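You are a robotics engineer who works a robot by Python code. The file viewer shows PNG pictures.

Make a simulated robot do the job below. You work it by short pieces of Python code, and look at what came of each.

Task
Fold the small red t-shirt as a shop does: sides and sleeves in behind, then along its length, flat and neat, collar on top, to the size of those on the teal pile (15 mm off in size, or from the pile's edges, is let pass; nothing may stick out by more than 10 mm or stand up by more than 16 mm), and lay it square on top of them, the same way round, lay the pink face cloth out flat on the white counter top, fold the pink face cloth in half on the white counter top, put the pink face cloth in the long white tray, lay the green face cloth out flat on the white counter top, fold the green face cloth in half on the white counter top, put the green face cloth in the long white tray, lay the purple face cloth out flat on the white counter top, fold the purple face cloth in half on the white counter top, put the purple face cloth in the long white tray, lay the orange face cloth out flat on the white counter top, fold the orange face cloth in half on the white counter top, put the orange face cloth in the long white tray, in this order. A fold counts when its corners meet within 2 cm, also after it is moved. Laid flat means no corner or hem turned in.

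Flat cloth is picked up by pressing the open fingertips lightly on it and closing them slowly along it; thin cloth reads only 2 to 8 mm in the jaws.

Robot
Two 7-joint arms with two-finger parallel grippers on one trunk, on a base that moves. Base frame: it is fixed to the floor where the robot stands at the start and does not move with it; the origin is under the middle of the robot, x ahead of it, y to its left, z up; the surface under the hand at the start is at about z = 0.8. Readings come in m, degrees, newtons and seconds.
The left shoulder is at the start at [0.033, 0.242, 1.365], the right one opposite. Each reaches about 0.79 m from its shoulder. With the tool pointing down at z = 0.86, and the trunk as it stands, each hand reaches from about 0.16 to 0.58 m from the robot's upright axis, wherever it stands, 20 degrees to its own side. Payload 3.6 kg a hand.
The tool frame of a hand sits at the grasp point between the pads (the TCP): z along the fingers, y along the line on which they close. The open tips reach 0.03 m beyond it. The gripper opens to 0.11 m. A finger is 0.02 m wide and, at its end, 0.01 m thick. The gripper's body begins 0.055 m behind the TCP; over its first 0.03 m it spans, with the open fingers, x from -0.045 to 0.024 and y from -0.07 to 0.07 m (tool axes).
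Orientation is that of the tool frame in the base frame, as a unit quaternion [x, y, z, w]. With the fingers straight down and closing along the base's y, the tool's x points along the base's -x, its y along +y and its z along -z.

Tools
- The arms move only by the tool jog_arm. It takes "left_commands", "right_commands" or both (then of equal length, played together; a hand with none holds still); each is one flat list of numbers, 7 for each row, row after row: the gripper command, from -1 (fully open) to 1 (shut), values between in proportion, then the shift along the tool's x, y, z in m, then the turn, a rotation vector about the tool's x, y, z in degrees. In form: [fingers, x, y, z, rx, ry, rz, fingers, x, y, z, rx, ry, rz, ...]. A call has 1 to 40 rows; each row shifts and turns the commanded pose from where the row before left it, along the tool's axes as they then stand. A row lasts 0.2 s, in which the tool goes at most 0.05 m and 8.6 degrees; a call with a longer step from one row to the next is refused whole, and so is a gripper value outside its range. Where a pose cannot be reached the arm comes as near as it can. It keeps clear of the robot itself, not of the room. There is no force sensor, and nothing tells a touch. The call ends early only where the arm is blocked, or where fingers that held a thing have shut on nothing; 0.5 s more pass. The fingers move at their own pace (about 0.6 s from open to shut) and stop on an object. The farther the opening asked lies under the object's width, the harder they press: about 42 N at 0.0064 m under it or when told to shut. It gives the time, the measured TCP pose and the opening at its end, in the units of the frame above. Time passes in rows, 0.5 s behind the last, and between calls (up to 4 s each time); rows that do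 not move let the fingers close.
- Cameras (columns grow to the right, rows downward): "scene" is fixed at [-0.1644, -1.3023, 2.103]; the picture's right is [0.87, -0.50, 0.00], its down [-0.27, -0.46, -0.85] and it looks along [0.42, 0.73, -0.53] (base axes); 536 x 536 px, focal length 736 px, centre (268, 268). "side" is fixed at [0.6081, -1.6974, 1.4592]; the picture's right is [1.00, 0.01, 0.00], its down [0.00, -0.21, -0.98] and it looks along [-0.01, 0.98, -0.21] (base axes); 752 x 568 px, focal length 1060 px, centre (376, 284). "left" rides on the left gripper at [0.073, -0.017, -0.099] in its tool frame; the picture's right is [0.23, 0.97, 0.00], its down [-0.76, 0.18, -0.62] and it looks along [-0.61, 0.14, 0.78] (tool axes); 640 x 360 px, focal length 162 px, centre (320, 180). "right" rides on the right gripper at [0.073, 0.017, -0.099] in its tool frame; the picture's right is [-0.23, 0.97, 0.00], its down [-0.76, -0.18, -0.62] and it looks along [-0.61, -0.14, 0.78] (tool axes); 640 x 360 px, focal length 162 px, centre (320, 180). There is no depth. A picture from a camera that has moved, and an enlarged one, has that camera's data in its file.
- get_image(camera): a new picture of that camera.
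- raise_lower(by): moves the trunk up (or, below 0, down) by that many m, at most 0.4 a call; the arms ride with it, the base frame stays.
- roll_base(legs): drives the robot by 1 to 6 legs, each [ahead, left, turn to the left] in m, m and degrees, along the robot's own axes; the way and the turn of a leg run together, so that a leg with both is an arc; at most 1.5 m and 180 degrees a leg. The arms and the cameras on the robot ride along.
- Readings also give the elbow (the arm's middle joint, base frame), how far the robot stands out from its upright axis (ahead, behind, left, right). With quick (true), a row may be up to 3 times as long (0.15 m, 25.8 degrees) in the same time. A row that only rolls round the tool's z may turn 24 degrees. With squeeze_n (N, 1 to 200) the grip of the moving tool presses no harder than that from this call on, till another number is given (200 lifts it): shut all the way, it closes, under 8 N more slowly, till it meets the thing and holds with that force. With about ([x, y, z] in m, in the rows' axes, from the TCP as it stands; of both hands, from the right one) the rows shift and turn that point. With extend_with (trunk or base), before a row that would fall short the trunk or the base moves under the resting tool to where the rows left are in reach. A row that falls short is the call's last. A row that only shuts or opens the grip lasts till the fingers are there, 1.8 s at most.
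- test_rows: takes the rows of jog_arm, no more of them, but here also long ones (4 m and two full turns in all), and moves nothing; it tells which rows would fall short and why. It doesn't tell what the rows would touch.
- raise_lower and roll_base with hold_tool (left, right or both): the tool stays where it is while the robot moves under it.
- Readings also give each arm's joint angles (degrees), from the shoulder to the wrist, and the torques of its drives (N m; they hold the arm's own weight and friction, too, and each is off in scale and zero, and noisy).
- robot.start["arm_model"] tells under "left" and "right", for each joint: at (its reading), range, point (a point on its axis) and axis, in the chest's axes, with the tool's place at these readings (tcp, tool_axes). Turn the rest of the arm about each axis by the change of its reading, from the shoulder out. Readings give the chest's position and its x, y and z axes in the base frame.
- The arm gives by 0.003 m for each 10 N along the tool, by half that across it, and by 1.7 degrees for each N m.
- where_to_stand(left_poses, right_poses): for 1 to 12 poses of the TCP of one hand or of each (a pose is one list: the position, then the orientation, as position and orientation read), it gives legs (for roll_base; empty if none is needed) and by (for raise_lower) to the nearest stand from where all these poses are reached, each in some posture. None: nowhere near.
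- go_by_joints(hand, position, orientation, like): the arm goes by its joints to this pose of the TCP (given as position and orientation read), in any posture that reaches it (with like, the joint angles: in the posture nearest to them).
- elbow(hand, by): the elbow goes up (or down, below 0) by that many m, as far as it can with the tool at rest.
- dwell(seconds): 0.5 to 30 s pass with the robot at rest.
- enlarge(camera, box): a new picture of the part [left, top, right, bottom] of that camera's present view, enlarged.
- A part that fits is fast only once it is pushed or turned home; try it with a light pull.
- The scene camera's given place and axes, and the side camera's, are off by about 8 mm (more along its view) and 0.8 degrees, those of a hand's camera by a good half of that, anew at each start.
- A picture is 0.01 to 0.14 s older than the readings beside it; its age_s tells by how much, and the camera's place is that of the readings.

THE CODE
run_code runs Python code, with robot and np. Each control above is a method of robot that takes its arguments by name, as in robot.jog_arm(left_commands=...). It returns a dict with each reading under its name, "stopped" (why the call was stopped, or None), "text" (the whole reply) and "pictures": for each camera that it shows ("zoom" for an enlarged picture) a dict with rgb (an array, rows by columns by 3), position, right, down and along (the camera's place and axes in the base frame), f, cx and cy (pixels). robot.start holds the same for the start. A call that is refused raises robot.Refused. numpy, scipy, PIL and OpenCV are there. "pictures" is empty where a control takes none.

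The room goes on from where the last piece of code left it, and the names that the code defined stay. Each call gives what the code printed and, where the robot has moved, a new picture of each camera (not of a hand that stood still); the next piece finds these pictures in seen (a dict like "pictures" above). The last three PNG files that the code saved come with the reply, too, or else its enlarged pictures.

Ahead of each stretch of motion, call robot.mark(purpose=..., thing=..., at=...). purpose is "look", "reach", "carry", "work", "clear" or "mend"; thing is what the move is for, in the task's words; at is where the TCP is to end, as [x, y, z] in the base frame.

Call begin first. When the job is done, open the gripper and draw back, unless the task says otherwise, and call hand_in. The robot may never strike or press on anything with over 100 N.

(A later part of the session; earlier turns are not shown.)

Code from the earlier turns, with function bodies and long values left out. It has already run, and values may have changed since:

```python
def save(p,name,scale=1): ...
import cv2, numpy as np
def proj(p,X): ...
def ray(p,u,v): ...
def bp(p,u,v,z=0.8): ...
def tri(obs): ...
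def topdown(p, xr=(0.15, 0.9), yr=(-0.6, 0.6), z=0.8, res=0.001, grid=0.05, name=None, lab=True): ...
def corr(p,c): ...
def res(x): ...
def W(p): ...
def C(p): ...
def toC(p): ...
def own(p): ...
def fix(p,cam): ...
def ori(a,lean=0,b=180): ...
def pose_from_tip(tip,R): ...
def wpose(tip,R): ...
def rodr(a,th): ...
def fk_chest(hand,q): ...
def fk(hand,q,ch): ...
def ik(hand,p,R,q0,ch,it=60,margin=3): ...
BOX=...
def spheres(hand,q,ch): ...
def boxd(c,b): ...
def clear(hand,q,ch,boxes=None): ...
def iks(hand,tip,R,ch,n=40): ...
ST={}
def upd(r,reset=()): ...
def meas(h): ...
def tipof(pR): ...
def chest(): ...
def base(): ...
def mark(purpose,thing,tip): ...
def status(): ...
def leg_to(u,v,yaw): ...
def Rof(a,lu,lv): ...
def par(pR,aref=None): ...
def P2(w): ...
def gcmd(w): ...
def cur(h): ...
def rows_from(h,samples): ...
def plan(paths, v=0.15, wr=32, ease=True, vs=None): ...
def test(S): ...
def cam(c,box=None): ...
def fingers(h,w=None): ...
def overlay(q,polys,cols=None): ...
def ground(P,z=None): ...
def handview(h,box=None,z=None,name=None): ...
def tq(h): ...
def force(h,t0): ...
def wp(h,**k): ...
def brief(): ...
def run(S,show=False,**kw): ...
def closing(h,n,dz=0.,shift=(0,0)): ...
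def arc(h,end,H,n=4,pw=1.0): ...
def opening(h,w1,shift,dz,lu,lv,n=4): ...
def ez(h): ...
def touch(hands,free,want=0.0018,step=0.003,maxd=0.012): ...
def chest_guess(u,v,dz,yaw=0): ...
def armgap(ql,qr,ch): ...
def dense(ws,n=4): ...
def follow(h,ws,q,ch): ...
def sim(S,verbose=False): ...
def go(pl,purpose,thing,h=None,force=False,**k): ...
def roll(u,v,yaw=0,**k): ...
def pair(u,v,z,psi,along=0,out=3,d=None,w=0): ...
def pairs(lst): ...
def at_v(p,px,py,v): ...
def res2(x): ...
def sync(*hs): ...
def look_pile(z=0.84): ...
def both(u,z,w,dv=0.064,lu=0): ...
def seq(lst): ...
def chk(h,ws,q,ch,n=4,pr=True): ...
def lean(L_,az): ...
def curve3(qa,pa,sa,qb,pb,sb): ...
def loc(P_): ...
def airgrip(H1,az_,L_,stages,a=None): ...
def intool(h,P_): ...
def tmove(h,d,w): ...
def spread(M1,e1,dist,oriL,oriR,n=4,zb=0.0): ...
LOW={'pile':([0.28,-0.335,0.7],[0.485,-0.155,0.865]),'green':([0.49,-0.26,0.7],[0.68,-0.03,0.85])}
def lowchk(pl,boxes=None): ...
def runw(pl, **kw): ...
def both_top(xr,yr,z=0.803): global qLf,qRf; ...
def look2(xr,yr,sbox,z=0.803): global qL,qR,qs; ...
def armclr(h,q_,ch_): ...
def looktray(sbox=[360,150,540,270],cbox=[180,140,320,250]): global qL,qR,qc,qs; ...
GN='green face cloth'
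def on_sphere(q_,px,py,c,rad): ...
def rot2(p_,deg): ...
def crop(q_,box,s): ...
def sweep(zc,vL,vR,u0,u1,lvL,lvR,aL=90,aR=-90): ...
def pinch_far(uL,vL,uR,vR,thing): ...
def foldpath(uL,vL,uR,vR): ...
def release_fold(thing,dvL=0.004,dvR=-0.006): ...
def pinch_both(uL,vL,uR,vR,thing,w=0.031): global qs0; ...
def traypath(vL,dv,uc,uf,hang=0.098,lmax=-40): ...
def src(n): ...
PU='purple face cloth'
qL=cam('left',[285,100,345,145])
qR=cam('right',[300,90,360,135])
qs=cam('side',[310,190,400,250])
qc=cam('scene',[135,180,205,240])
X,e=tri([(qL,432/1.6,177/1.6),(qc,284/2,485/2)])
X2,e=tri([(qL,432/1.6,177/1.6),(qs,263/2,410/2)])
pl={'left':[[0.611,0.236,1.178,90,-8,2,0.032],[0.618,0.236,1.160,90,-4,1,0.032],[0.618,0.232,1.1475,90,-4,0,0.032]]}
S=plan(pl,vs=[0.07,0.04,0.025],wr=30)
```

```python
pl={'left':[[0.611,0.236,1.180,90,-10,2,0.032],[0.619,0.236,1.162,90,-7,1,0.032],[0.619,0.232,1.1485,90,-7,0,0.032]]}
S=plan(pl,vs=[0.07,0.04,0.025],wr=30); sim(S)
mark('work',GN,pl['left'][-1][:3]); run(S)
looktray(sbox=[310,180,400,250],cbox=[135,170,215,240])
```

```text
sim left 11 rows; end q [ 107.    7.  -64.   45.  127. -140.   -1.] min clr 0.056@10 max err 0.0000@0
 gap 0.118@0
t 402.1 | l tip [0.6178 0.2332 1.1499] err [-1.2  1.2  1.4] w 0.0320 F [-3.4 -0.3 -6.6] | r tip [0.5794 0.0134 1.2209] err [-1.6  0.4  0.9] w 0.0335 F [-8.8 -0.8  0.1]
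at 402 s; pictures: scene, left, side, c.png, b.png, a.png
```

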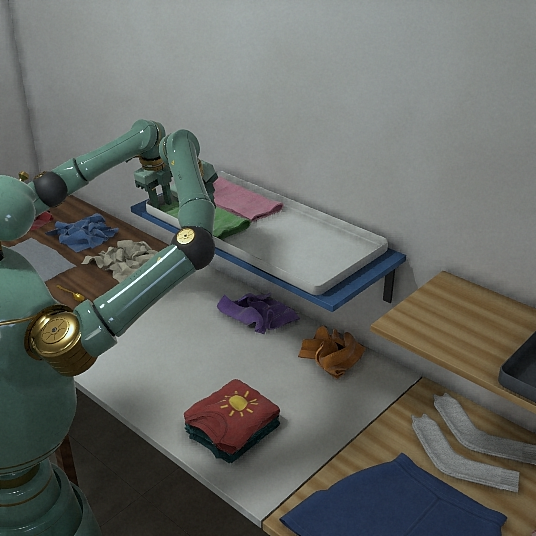

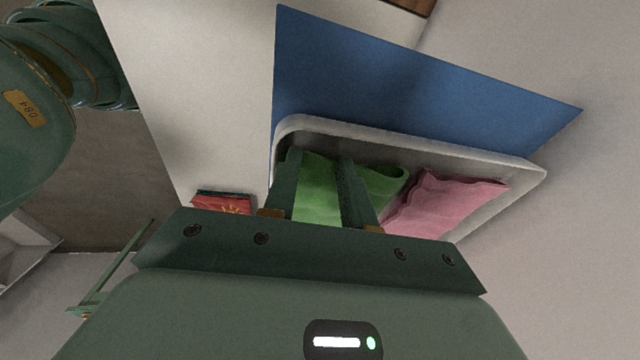

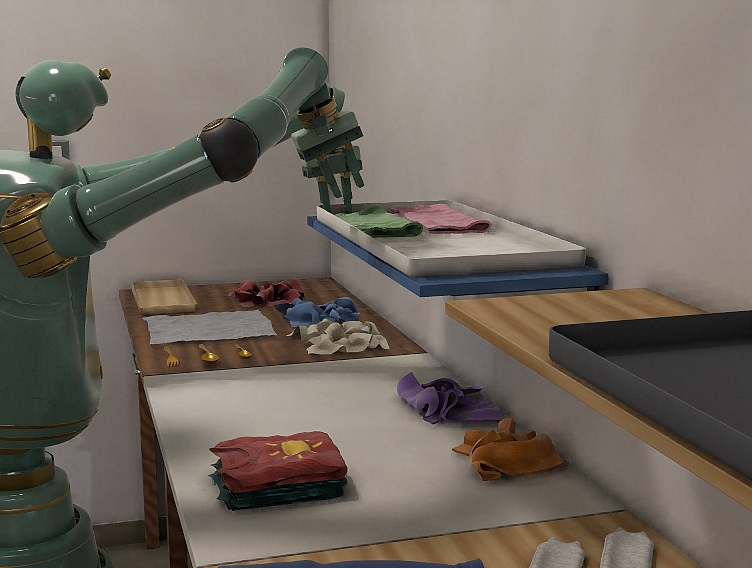

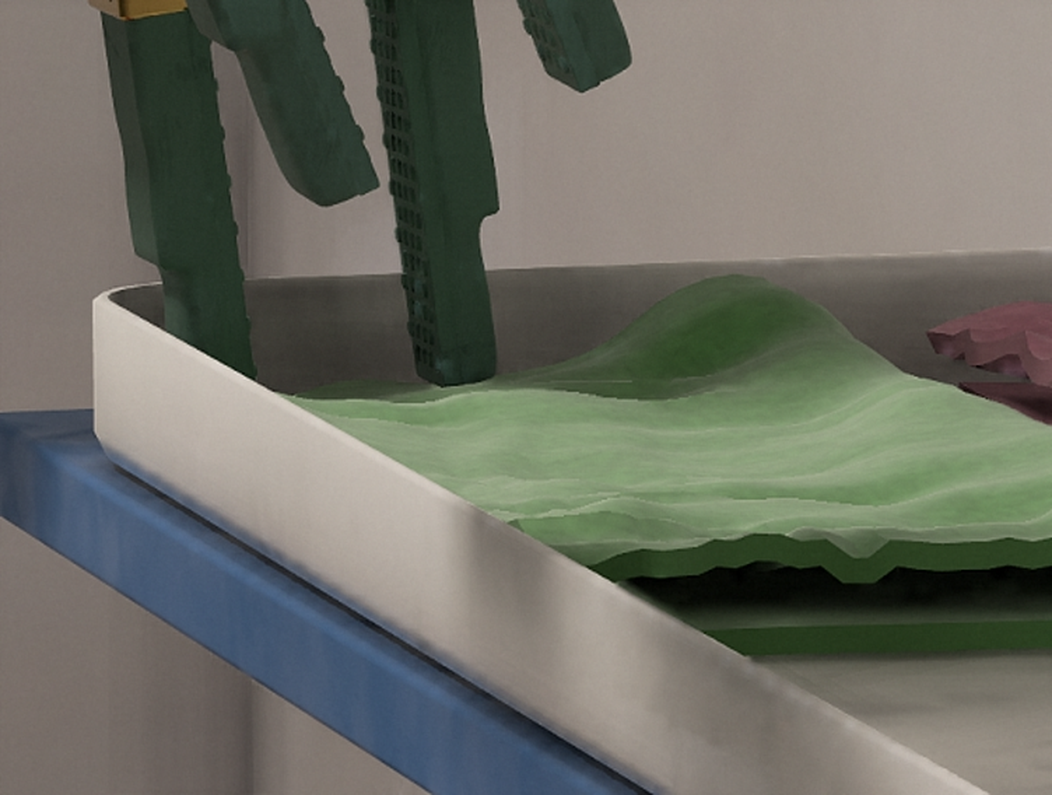

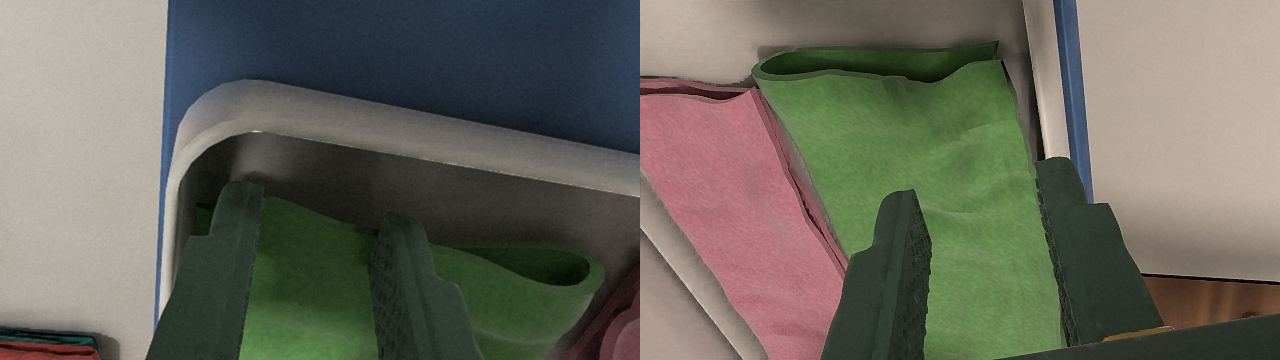

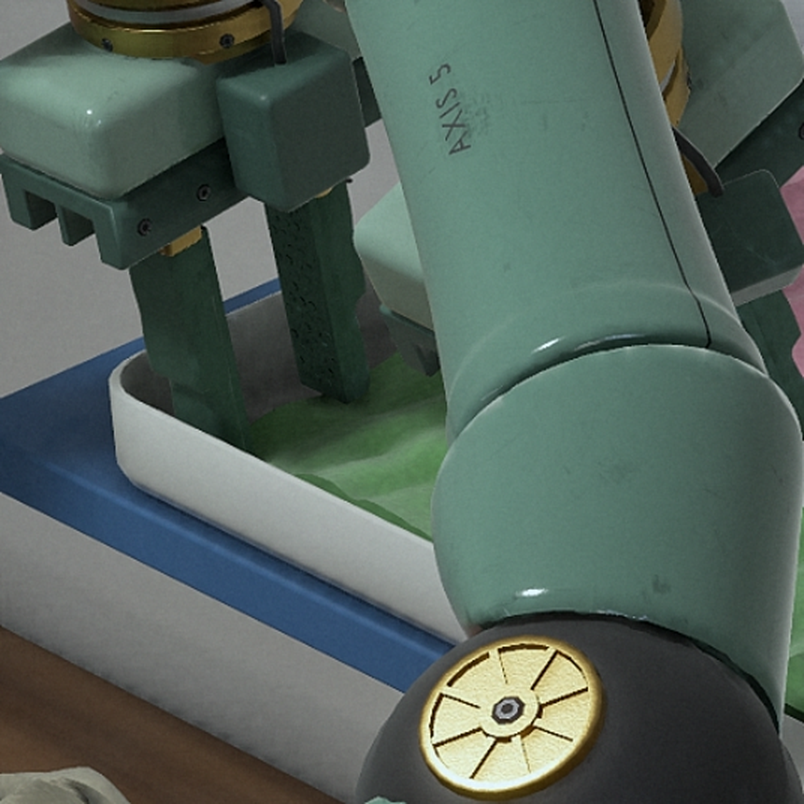

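```python
pl={'left':[[0.618,0.232,1.166,90,-9,1,0.032],[0.606,0.232,1.192,90,-12,2,0.034],[0.585,0.230,1.208,90,-14,2,0.036]]}
S=plan(pl,vs=[0.04,0.07,0.07],wr=30); sim(S)
mark('clear',GN,pl['left'][-1][:3]); run(S)
qL=cam('left',[280,100,360,145]); save(qL,'b.png',1.6)
qs=cam('side',[310,190,400,250]); save(qs,'c.png',1.4)
qc=cam('scene',[135,180,205,240]); save(qc,'a.png',1.5)
```

```text
sim left 8 rows; end q [ 112.   16.  -67.   64.  135. -141.   11.] min clr 0.059@0 max err 0.0000@0
 gap 0.120@7
t 404.0 | l tip [0.5836 0.2308 1.2079] err [-1.4  0.8 -0.1] w 0.0353 F [-9.6  1.5 -8. ] | r tip [0.5795 0.0134 1.2208] err [-1.5  0.4  0.8] w 0.0335 F [-8.8 -0.2 -0.4]
at 404 s; pictures: scene, left, side, b.png, c.png, a.png
```

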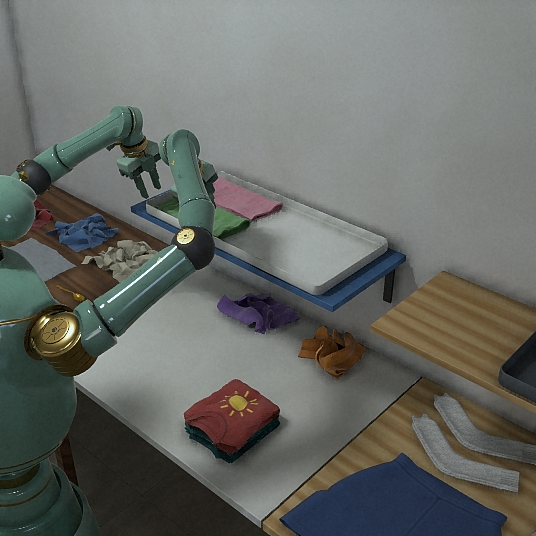

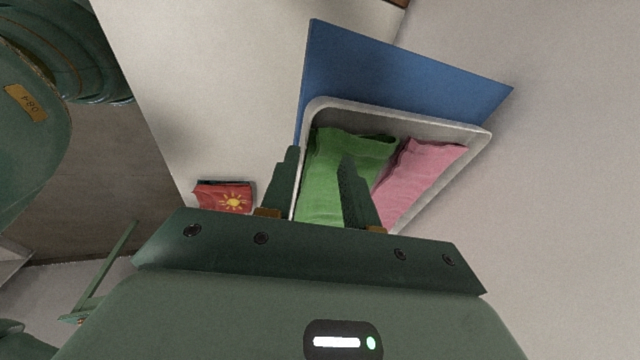

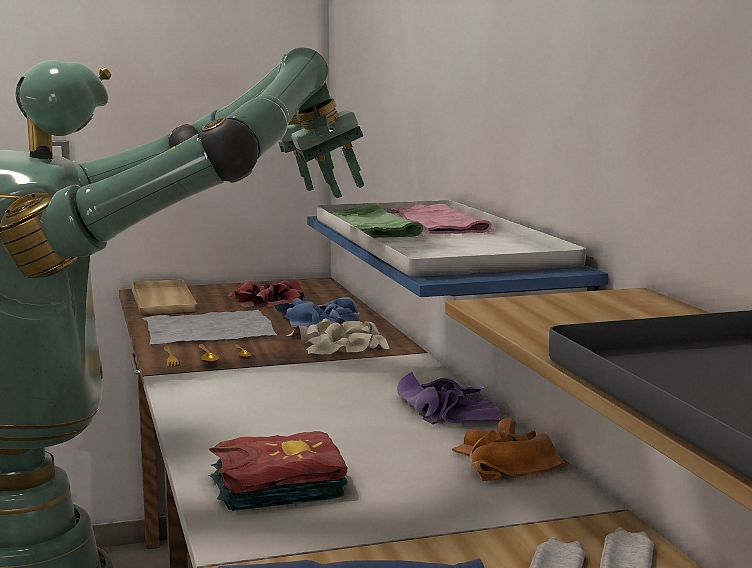

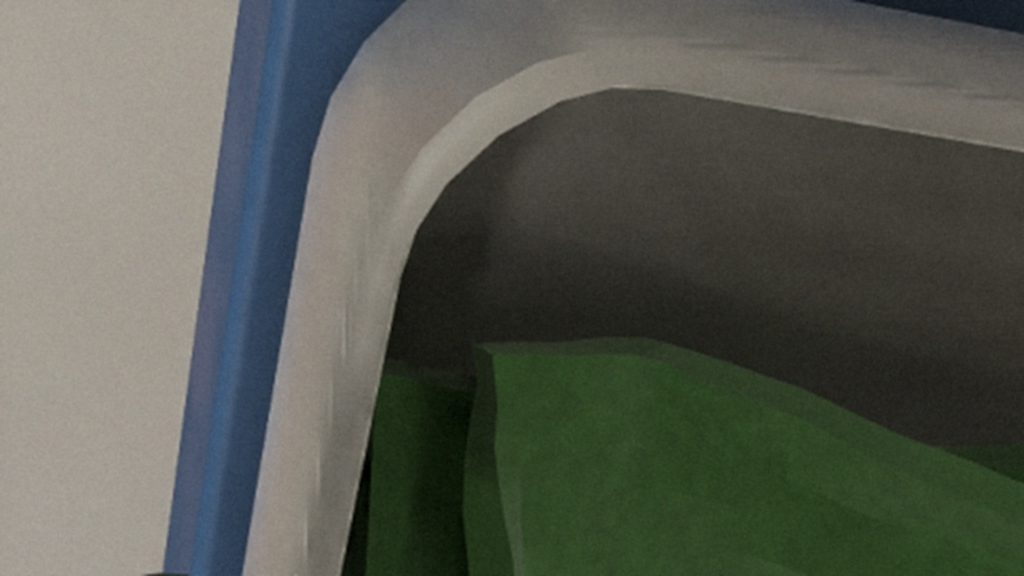

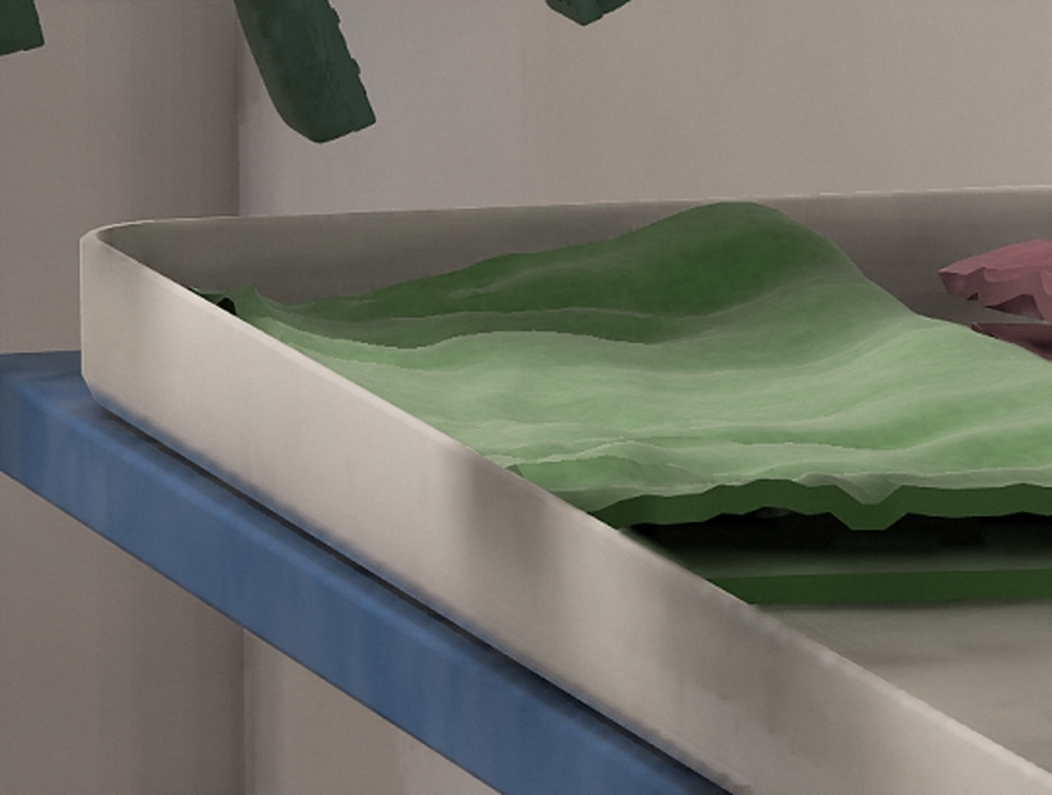

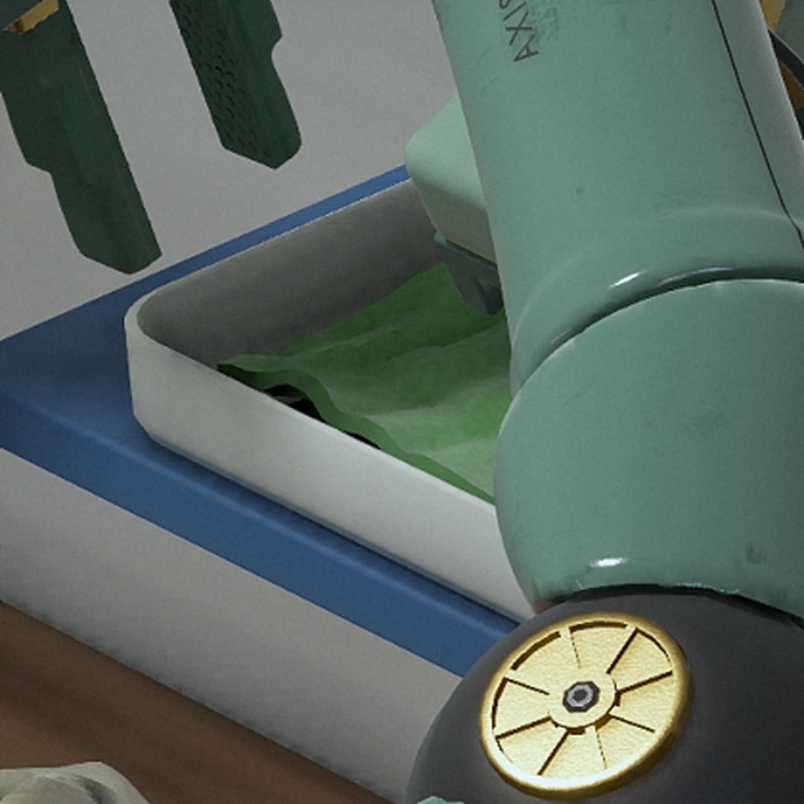

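```python
X,e=tri([(qL,484/1.6,348/1.6),(qc,218/1.5,367/1.5)]); print('L top',X,e)
X2,e=tri([(qL,484/1.6,348/1.6),(qs,188/1.4,290/1.4)]); print('L top (side)',X2,e)
for z in (1.140,1.142,1.146,1.150,1.155,1.160):
    print(z,'Ltop',np.round(bp(qL,484/1.6,348/1.6,z),4),'Lbot',np.round(bp(qL,379/1.6,368/1.6,z),4))
print(qL['position'])
# heights by the side camera alone: rim at the left end, floor under the pink's left corner
for n,(x,y,v) in {'rim left':(240,216,0.272),'top corner':(188,290,0.24),'pink low corner':(975,325,0.238),'pink top corner':(940,273,0.238),'green low edge right':(800,600,-0.005)}.items():
    print(n,np.round(at_v(qs,x/1.4,y/1.4,v),4))
```

```text
L top [0.5908 0.2408 1.1584] [np.float64(0.0023), np.float64(0.0023)]
L top (side) [0.5915 0.24   1.1585] [np.float64(0.0014), np.float64(0.0014)]
1.14 Ltop [0.599  0.2316 1.14  ] Lbot [0.5893 0.2284 1.14  ]
1.142 Ltop [0.5984 0.2325 1.142 ] Lbot [0.5888 0.2293 1.142 ]
1.146 Ltop [0.5971 0.2342 1.146 ] Lbot [0.5877 0.2311 1.146 ]
1.15 Ltop [0.5958 0.2359 1.15  ] Lbot [0.5866 0.2329 1.15  ]
1.155 Ltop [0.5941 0.2381 1.155 ] Lbot [0.5852 0.2351 1.155 ]
1.16 Ltop [0.5925 0.2402 1.16  ] Lbot [0.5838 0.2374 1.16  ]
[0.5392 0.3102 1.3229]
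rim left [0.6075 0.272  1.1659]
top corner [0.5902 0.24   1.158 ]
pink low corner [0.7305 0.238  1.1464]
pink top corner [0.7241 0.238  1.1558]
green low edge right [ 0.6256 -0.005   1.1422]
at 404 s; pictures: none, as the robot has not moved
```

```python
qs=cam('side',[385,350,515,448]); save(qs,'c.png',1.8)
qc=cam('scene',[210,270,305,350]); save(qc,'a.png',2.2)
print(chest()); print(base())
print(BOX)
```

```text
(array([0.0362, 0.1106, 1.1947]), array([[ 0.99  , -0.0004,  0.141 ],
       [ 0.0004,  1.    ,  0.0002],
       [-0.141 , -0.0002,  0.99  ]]))
(np.float64(-0.018807172646180044), np.float64(0.11238758942630978), np.float64(-0.1999999999999993))
{'shelf': ([0.57, -0.396, 1.115], [0.88, 0.322, 1.137]), 'tray': ([0.573, -0.35, 1.13], [0.867, 0.272, 1.168]), 'wood': ([0.57, -1.4, 1.115], [0.88, -0.5, 1.137]), 'wall': ([0.871, -2, 0], [1.2, 2, 3])}
at 404 s; pictures: c.png, a.png
```

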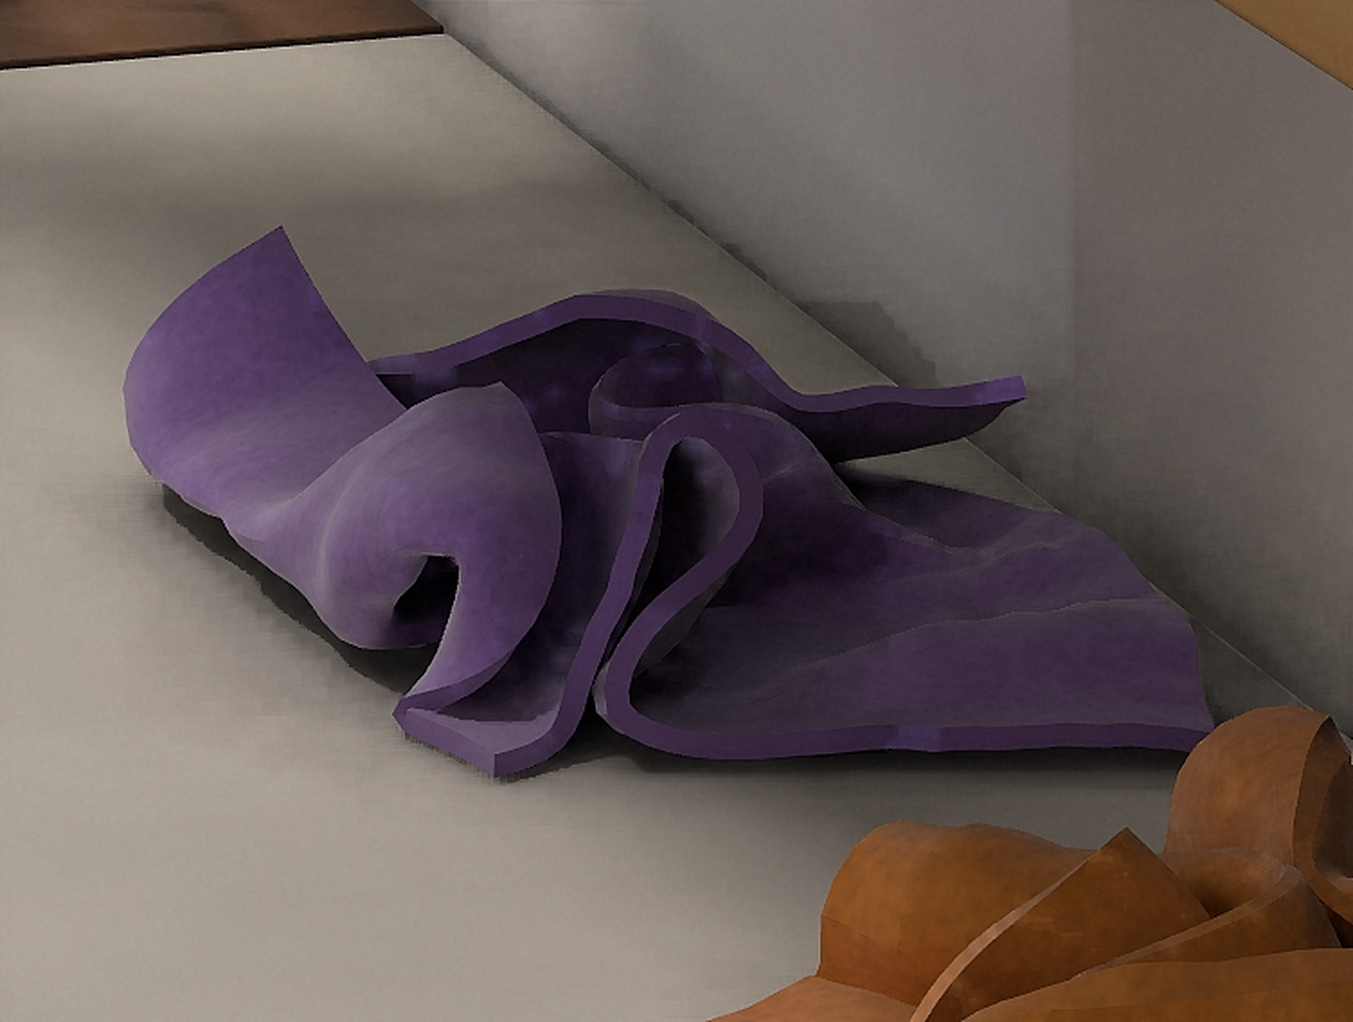

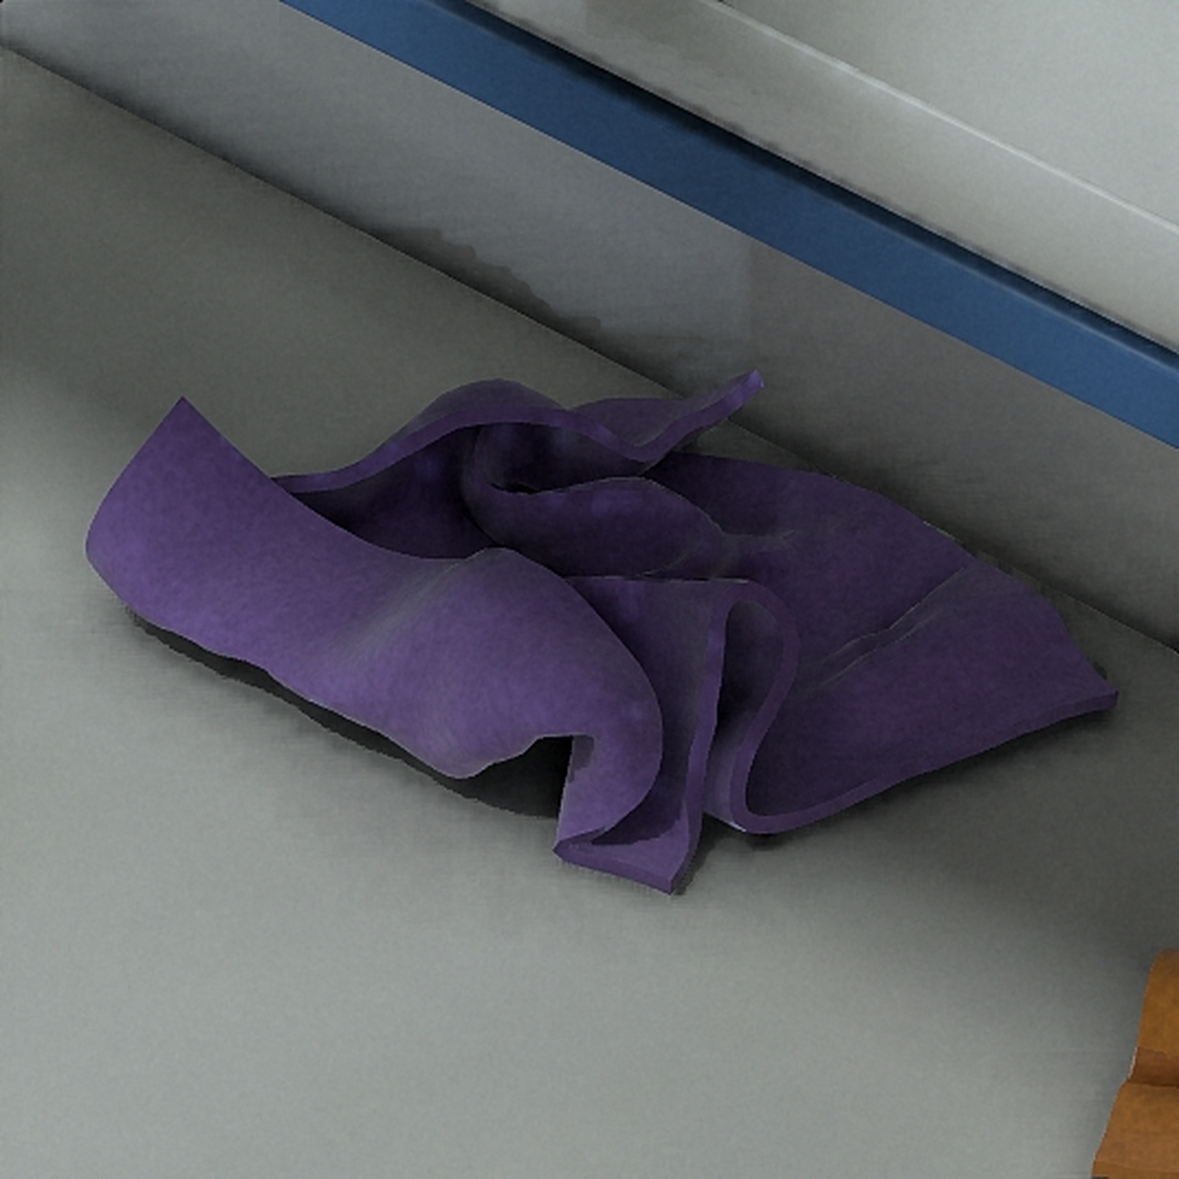

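```python
for n,(s_,c_) in {'A':((281,228),(183,398)),'B':((496,766),(672,885)),'C':((1213,735),(1116,697)),'D':((1023,388),(760,378)),'kink':((398,713),(558,850))}.items():
    X,e=tri([(qs,s_[0]/1.8,s_[1]/1.8),(qc,c_[0]/2.2,c_[1]/2.2)]); print(n,np.round(X,4),e)
print('hem A->B')
for X,e in curve3(qs,[(300,268),(320,305),(345,345),(375,380),(405,408)],1.8,qc,[(183,398),(230,442),(275,480),(320,515),(370,545),(420,558),(460,560)],2.2): print(np.round(X,4),round(e,4))
print('hem A->D')
for X,e in curve3(qs,[(240,252),(200,280),(160,315),(135,355),(124,395),(132,445),(155,480)],1.8,qc,[(183,398),(150,435),(120,472),(95,515),(86,545),(100,580),(130,610),(180,635)],2.2): print(np.round(X,4),round(e,4))
```

```text
A [0.7352 0.1247 0.8446] [np.float64(0.0005), np.float64(0.0005)]
B [ 0.716  -0.0535  0.7989] [np.float64(0.0007), np.float64(0.0007)]
C [ 0.8389 -0.0857  0.8029] [np.float64(0.0004), np.float64(0.0004)]
D [0.8559 0.0446 0.8262] [np.float64(0.0009), np.float64(0.0009)]
kink [ 0.7071 -0.0256  0.8001] [np.float64(0.0004), np.float64(0.0004)]
hem A->B
[0.7312 0.1026 0.8431] 0.0
[0.7295 0.0858 0.8409] 0.0
[0.7258 0.06   0.8412] 0.0002
[0.7329 0.0625 0.8333] 0.001
[0.7428 0.0736 0.8235] 0.001
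hem A->D
[0.7269 0.1257 0.8398] 0.0
[0.7191 0.1265 0.8347] 0.0
[0.7112 0.1268 0.8283] 0.0
[0.7066 0.128  0.8203] 0.0
[0.7034 0.1251 0.8135] 0.0
[0.7007 0.1111 0.8081] 0.0
[0.7078 0.1175 0.799 ] 0.0014
at 404 s; pictures: none, as the robot has not moved
```

```python
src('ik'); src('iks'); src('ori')
q0=np.array(ST['left_joint angles'])
for bu,bv,dz in [(-0.019,0.112,-0.17),(0.03,0.112,-0.17),(0.065,0.112,-0.17),(0.065,0.0,-0.17),(0.065,0.112,-0.27)]:
    ch=chest_guess(bu,bv,dz)
    print('base',bu,bv,dz)
    for lu in (-10,-20,-25,-30,-35):
      for lv in (0,15):
        ws=[list(cur('left')),[0.45+bu,0.2,1.15,90,-15,2,0.04],[0.45+bu,0.15,0.92,90,lu,lv,0.04],[0.60,0.12,0.86,90,lu,lv,0.05],[0.71,0.115,0.85,90,lu,lv,0.05],[0.719,0.115,0.821,90,lu,lv,0.05]]
        Q,E=follow('left',dense(ws,4),q0,ch)
        print('  lu',lu,'lv',lv,np.round(Q[-1]).astype(int).tolist(),'err %.4f %.4f'%(E[-5],E[-1]),'clr %.3f %.3f %.3f'%(clear('left',Q[-9],ch),clear('left',Q[-5],ch),clear('left',Q[-1],ch)))
```

```text
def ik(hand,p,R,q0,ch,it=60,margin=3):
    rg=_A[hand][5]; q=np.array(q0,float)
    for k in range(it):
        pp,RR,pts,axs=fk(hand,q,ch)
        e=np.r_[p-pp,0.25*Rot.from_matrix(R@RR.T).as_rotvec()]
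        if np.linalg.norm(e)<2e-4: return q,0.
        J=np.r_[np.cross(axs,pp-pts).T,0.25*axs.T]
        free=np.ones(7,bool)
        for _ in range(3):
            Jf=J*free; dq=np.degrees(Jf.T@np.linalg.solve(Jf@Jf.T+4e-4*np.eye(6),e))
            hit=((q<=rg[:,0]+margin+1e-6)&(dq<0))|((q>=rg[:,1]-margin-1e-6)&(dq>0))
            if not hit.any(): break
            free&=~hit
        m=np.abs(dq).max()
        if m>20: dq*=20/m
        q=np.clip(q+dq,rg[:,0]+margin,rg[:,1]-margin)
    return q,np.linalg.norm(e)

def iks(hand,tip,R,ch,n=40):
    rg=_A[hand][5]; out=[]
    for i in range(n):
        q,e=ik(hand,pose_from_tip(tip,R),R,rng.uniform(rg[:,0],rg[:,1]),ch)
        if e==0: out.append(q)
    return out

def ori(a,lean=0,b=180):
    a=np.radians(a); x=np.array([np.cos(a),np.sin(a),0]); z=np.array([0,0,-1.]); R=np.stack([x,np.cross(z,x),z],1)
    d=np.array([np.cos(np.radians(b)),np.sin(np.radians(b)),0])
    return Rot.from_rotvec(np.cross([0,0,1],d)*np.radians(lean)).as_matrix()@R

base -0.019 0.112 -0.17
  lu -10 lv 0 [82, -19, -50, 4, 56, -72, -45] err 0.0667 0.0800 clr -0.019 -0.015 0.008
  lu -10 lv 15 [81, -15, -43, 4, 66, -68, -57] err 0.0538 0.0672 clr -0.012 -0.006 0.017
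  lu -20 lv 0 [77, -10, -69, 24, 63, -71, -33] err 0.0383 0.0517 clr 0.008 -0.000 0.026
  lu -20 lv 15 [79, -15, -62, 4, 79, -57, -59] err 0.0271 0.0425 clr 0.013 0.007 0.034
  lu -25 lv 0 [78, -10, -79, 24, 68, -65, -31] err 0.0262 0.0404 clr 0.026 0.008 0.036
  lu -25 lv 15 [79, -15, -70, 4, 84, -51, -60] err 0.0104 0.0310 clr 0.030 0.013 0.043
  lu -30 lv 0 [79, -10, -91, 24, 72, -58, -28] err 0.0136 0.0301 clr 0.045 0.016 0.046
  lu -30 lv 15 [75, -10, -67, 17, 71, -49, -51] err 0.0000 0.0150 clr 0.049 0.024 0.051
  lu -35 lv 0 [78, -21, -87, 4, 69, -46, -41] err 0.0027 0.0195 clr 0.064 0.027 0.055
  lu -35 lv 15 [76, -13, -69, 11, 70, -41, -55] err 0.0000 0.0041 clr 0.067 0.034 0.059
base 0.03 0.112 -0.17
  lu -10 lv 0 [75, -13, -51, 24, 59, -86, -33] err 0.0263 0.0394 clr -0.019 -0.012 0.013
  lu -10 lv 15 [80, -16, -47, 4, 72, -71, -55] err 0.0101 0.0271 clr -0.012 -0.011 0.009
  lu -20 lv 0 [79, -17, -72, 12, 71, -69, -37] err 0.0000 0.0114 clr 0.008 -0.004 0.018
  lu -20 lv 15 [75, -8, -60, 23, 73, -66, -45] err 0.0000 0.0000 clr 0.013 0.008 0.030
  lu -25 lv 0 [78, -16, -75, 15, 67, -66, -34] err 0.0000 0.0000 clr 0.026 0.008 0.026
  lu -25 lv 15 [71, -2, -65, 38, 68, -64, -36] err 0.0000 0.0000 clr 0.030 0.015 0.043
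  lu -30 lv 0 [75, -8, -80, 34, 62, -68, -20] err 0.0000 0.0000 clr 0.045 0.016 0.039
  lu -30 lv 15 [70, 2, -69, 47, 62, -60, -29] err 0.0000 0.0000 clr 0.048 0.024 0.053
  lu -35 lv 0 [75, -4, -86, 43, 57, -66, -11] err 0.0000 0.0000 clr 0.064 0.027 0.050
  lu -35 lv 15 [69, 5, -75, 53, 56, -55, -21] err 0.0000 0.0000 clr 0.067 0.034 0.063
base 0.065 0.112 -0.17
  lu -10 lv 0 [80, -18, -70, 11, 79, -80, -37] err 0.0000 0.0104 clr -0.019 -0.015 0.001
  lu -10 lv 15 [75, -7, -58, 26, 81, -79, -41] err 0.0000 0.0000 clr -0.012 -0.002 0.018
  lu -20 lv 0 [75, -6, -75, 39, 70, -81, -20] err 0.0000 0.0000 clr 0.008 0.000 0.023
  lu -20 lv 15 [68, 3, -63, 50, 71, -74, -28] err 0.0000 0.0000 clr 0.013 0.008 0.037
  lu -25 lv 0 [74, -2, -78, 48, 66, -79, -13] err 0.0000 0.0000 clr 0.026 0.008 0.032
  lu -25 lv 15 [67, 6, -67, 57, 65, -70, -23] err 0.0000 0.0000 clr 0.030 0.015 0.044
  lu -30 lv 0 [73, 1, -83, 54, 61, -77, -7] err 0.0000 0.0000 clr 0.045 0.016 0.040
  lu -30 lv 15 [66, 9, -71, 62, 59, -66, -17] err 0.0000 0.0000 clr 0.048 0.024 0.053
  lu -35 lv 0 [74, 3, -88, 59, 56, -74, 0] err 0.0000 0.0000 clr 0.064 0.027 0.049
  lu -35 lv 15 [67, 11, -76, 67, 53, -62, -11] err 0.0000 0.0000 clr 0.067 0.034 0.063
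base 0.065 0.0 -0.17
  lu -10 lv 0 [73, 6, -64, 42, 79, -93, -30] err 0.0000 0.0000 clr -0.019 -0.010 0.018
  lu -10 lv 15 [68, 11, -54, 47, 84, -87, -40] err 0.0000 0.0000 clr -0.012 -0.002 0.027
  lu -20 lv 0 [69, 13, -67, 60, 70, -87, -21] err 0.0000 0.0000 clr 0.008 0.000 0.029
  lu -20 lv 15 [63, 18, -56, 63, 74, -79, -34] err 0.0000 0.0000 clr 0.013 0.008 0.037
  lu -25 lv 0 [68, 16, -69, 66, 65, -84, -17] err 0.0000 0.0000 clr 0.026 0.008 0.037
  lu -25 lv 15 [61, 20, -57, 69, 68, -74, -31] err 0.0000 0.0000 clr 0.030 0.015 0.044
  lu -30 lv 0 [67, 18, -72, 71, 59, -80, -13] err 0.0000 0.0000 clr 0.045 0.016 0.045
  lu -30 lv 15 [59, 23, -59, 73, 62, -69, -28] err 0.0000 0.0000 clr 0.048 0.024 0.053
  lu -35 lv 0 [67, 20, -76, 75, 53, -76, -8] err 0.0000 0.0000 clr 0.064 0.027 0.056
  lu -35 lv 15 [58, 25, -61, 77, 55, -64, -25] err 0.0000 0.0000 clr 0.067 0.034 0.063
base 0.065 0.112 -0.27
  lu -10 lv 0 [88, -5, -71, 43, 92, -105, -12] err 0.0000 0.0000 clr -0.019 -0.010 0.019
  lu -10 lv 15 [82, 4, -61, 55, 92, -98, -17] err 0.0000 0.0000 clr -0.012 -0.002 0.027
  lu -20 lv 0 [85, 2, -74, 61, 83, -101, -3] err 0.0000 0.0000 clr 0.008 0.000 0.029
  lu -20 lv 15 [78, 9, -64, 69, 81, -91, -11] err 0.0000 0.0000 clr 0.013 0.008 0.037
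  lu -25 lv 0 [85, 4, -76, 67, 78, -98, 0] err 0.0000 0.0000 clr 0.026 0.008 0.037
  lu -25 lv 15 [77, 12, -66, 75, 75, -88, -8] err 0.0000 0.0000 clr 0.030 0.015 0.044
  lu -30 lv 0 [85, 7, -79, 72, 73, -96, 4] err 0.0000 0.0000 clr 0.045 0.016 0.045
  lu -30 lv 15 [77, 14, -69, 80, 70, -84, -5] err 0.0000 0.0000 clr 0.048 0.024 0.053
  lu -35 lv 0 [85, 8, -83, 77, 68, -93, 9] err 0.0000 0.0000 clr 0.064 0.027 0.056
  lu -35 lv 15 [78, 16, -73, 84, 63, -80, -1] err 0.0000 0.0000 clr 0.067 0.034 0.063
at 404 s; pictures: none, as the robot has not moved
```

```python
LOW={'pile':LOW['pile'],'orange':([0.67,-0.34,0.7],[0.87,-0.14,0.87])}
pl={'left':[[0.515,0.225,1.205,90,-15,3,0.040],[0.470,0.205,1.10,90,-17,6,0.046],[0.475,0.185,0.95,90,-20,10,0.052],[0.520,0.170,0.858,90,-22,12,0.056],[0.585,0.162,0.832,90,-22,12,0.056]],
    'right':[[0.505,0.0,1.215,-93,-19,-8,0.036],[0.440,-0.025,1.15,-100,-18,-20,0.038],[0.410,-0.045,1.07,-106,-18,-33,0.040],[0.400,-0.052,1.02,-110,-18.5,-42,0.040],[0.397,-0.055,1.00,-112,*lean(50,-112),0.040]]}
S=plan(pl,v=0.16,wr=34); sim(S); r=test(S); lowchk(pl)
ch=chest_guess(0.06,0.112,-0.17)
Q,E=follow('left',S['left'],np.array(ST['left_joint angles']),chest())
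chk('left',[[0.665,0.162,0.832,90,-22,12,0.056],[0.70,0.155,0.825,90,-22,12,0.056],[0.718,0.145,0.820,90,-22,12,0.056],[0.718,0.112,0.819,90,-22,12,0.056],[0.706,0.112,0.842,90,-22,12,0.0],[0.66,0.12,0.848,90,-25,12,0.0]],Q[-1],ch);
```

```text
sim left 18 rows; end q [ 62.  18. -65.  80.  69. -86. -11.] min clr 0.049@17 max err 0.0000@0
 sim right 18 rows; end q [  53.   75.  -52.  133. -100.   52.  146.] min clr 0.115@9 max err 0.0000@0
 gap 0.124@0
 test: every row is in reach
left low clr {'pile': 0.295, 'orange': 0.3}
right low clr {'pile': 0.135, 'orange': 0.297}
   left [65, 11, -64, 64, 68, -80, -21] err 0.000 clr 0.033
   left [67, 6, -64, 55, 68, -76, -26] err 0.000 clr 0.038
   left [68, 1, -64, 49, 66, -74, -25] err 0.000 clr 0.039
   left [68, 4, -64, 58, 68, -81, -19] err 0.000 clr 0.016
   left [63, 12, -66, 79, 64, -87, -6] err 0.000 clr 0.014
at 404 s; pictures: scene, side
```

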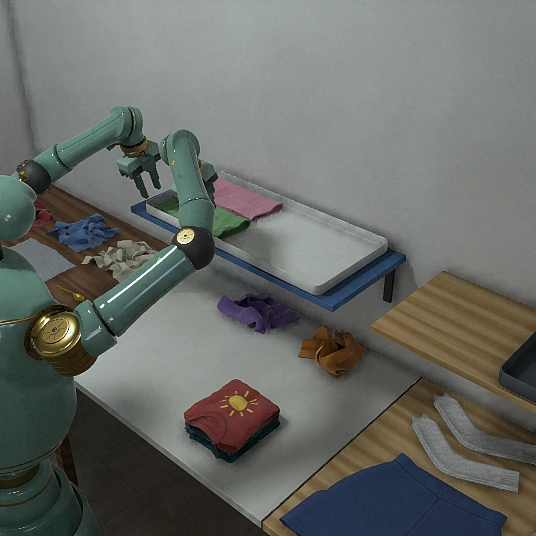

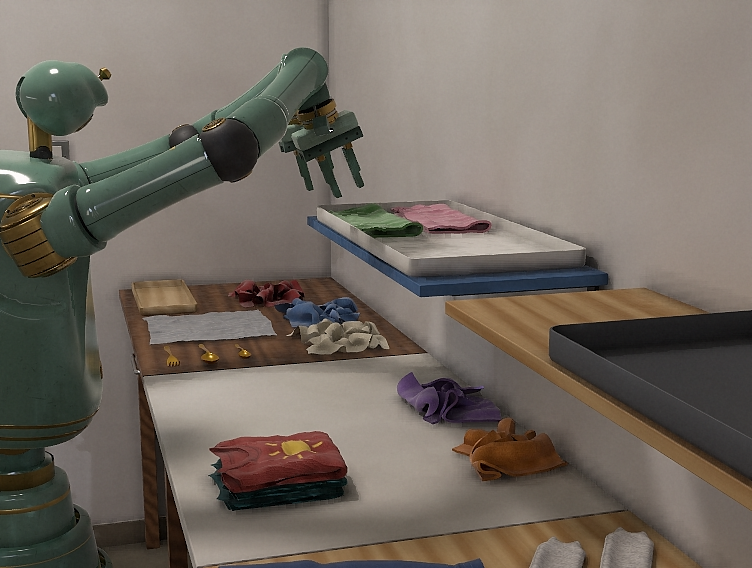

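```python
mark('reach',PU,[0.665,0.162,0.832]); run(S)
roll(0.06,0.112,0); sync('left','right')
print(cur('left'),cur('right'),chest())
qL=cam('left',[240,70,480,205]); save(qL,'b.png',1.8)
qs=cam('side',[260,270,520,465]); save(qs,'c.png',1.4)
```

```text
t 408.1 | l tip [0.5835 0.1624 0.8325] err [-1.5  0.4  0.5] w 0.0572 F [ 1.1 -0.2 -5.3] | r tip [ 0.3959 -0.0555  1.    ] err [-1.1 -0.5 -0. ] w 0.0392 F [ 8.7 14.4  6.6]
base [0.0676 0.1142 0.3   ]
t 409.7 | l tip [0.6621 0.1641 0.8334] err [-8.8 -5.   1.4] w 0.0572 F [ 2.8 -0.6 -5.3] | r tip [ 0.4756 -0.0544  1.0009] err [-9.3 -4.8  0.9] w 0.0392 F [11.6 16.4  6.5]
[  0.6621   0.1641   0.8334  90.2103 -22.0974  11.8044   0.056 ] [   0.4756   -0.0544    1.0009 -111.4025  -18.378   -46.4005    0.04  ] (array([0.1144, 0.1107, 1.1954]), array([[ 0.9902, -0.0038,  0.1396],
       [ 0.0037,  1.    ,  0.0004],
       [-0.1396,  0.0001,  0.9902]]))
at 410 s; pictures: scene, right, left, side, b.png, c.png
```

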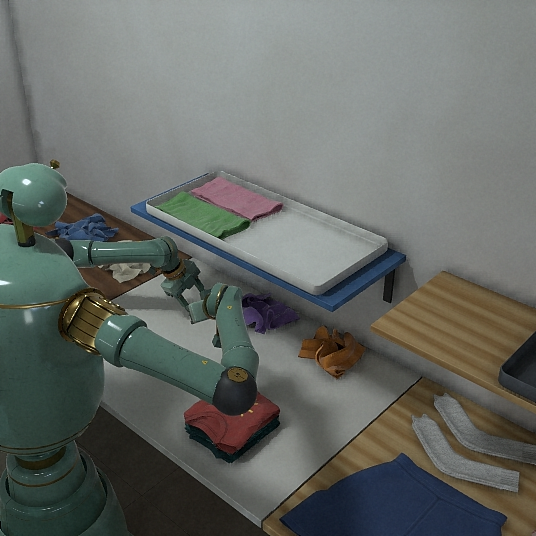

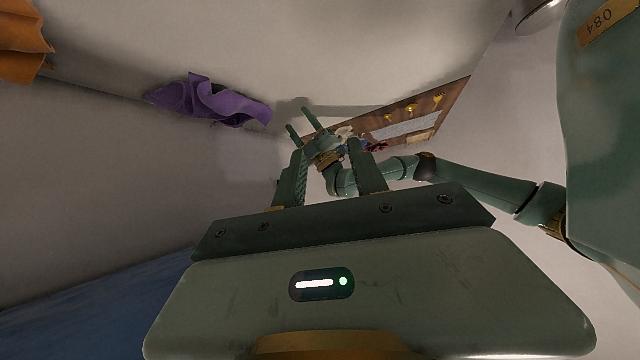

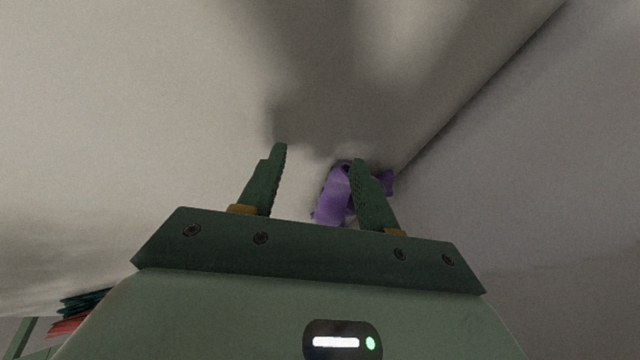

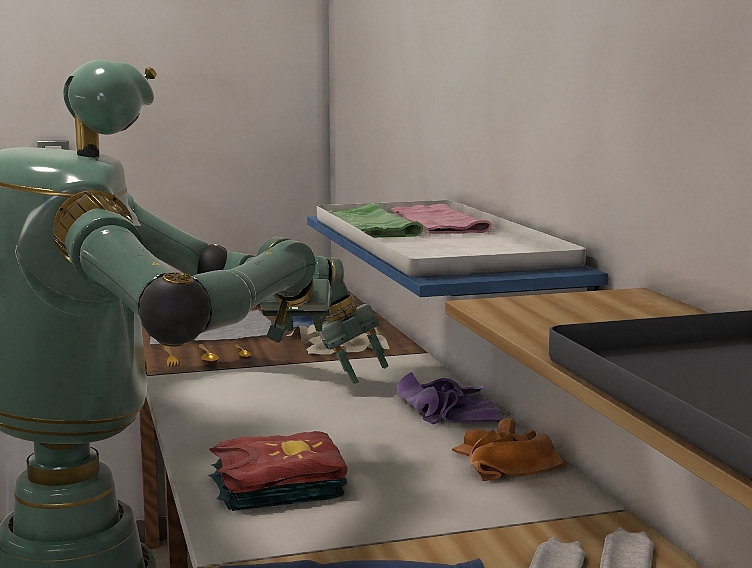

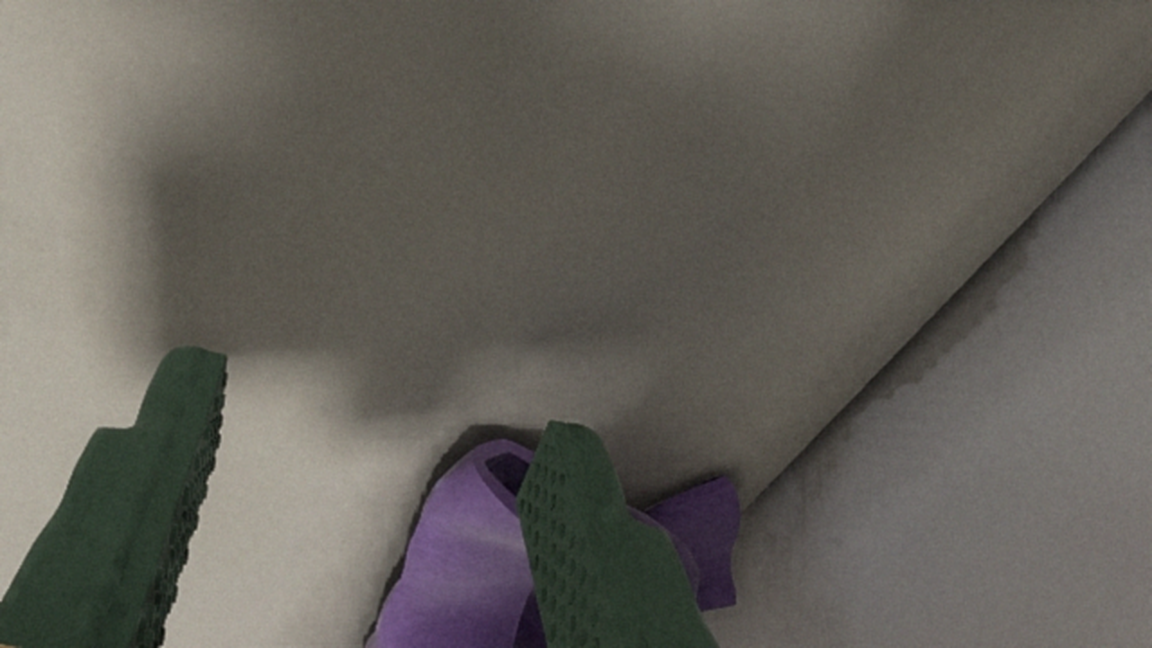

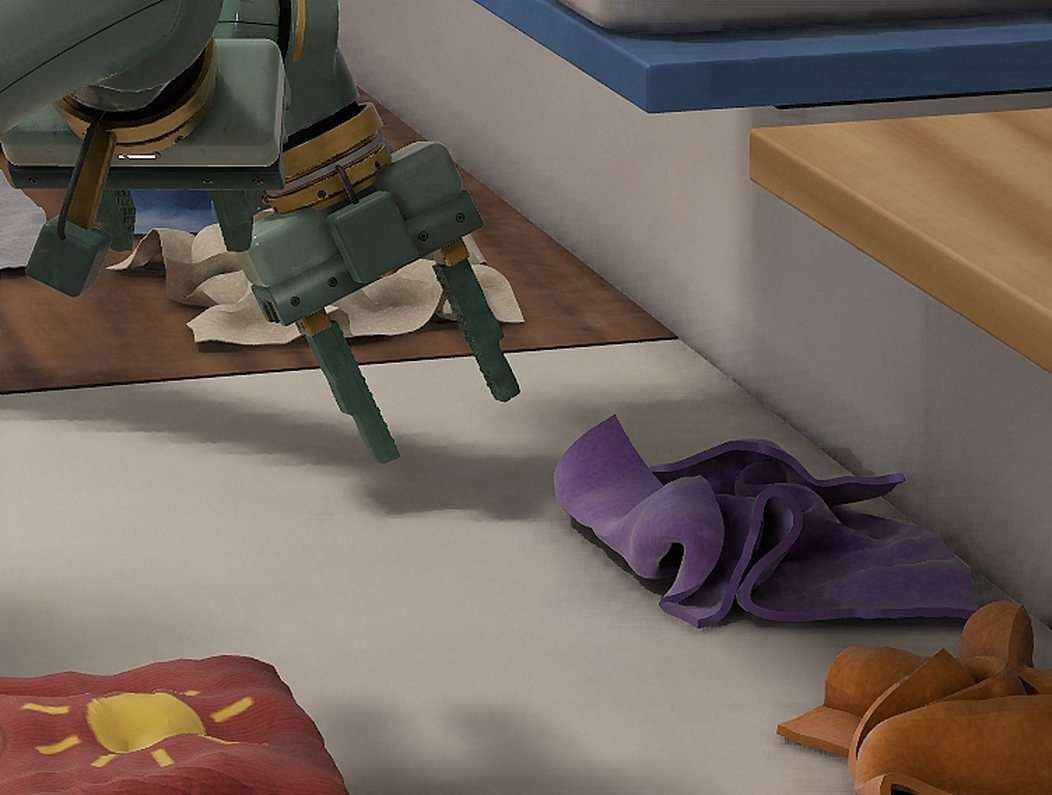

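```python
pl={'left':[[0.700,0.160,0.826,90,-24,12,0.058],[0.718,0.148,0.822,90,-24,12,0.058]]}
S=plan(pl,vs=[0.08,0.05]); sim(S); test(S)
mark('reach',PU,[0.718,0.112,0.82]); run(S)
qL=cam('left',[240,100,420,201]); save(qL,'b.png',1.8)
qs=cam('side',[360,330,470,413]); save(qs,'c.png',1.4)
qR=cam('right',[215,75,305,126]); save(qR,'a.png',1.6)
```

```text
sim left 7 rows; end q [ 66.   9. -64.  60.  66. -75. -23.] min clr 0.027@0 max err 0.0000@0
 gap 0.274@0
 test: every row is in reach
t 411.6 | l tip [0.7192 0.1478 0.821 ] err [ 1.2 -0.2 -1. ] w 0.0572 F [ 2.1 -0.8 -7.4] | r tip [ 0.4761 -0.0542  1.0003] err [ 0.6  0.1 -0.6] w 0.0392 F [10.2 14.6  6.9]
at 412 s; pictures: scene, left, side, b.png, c.png, a.png
```

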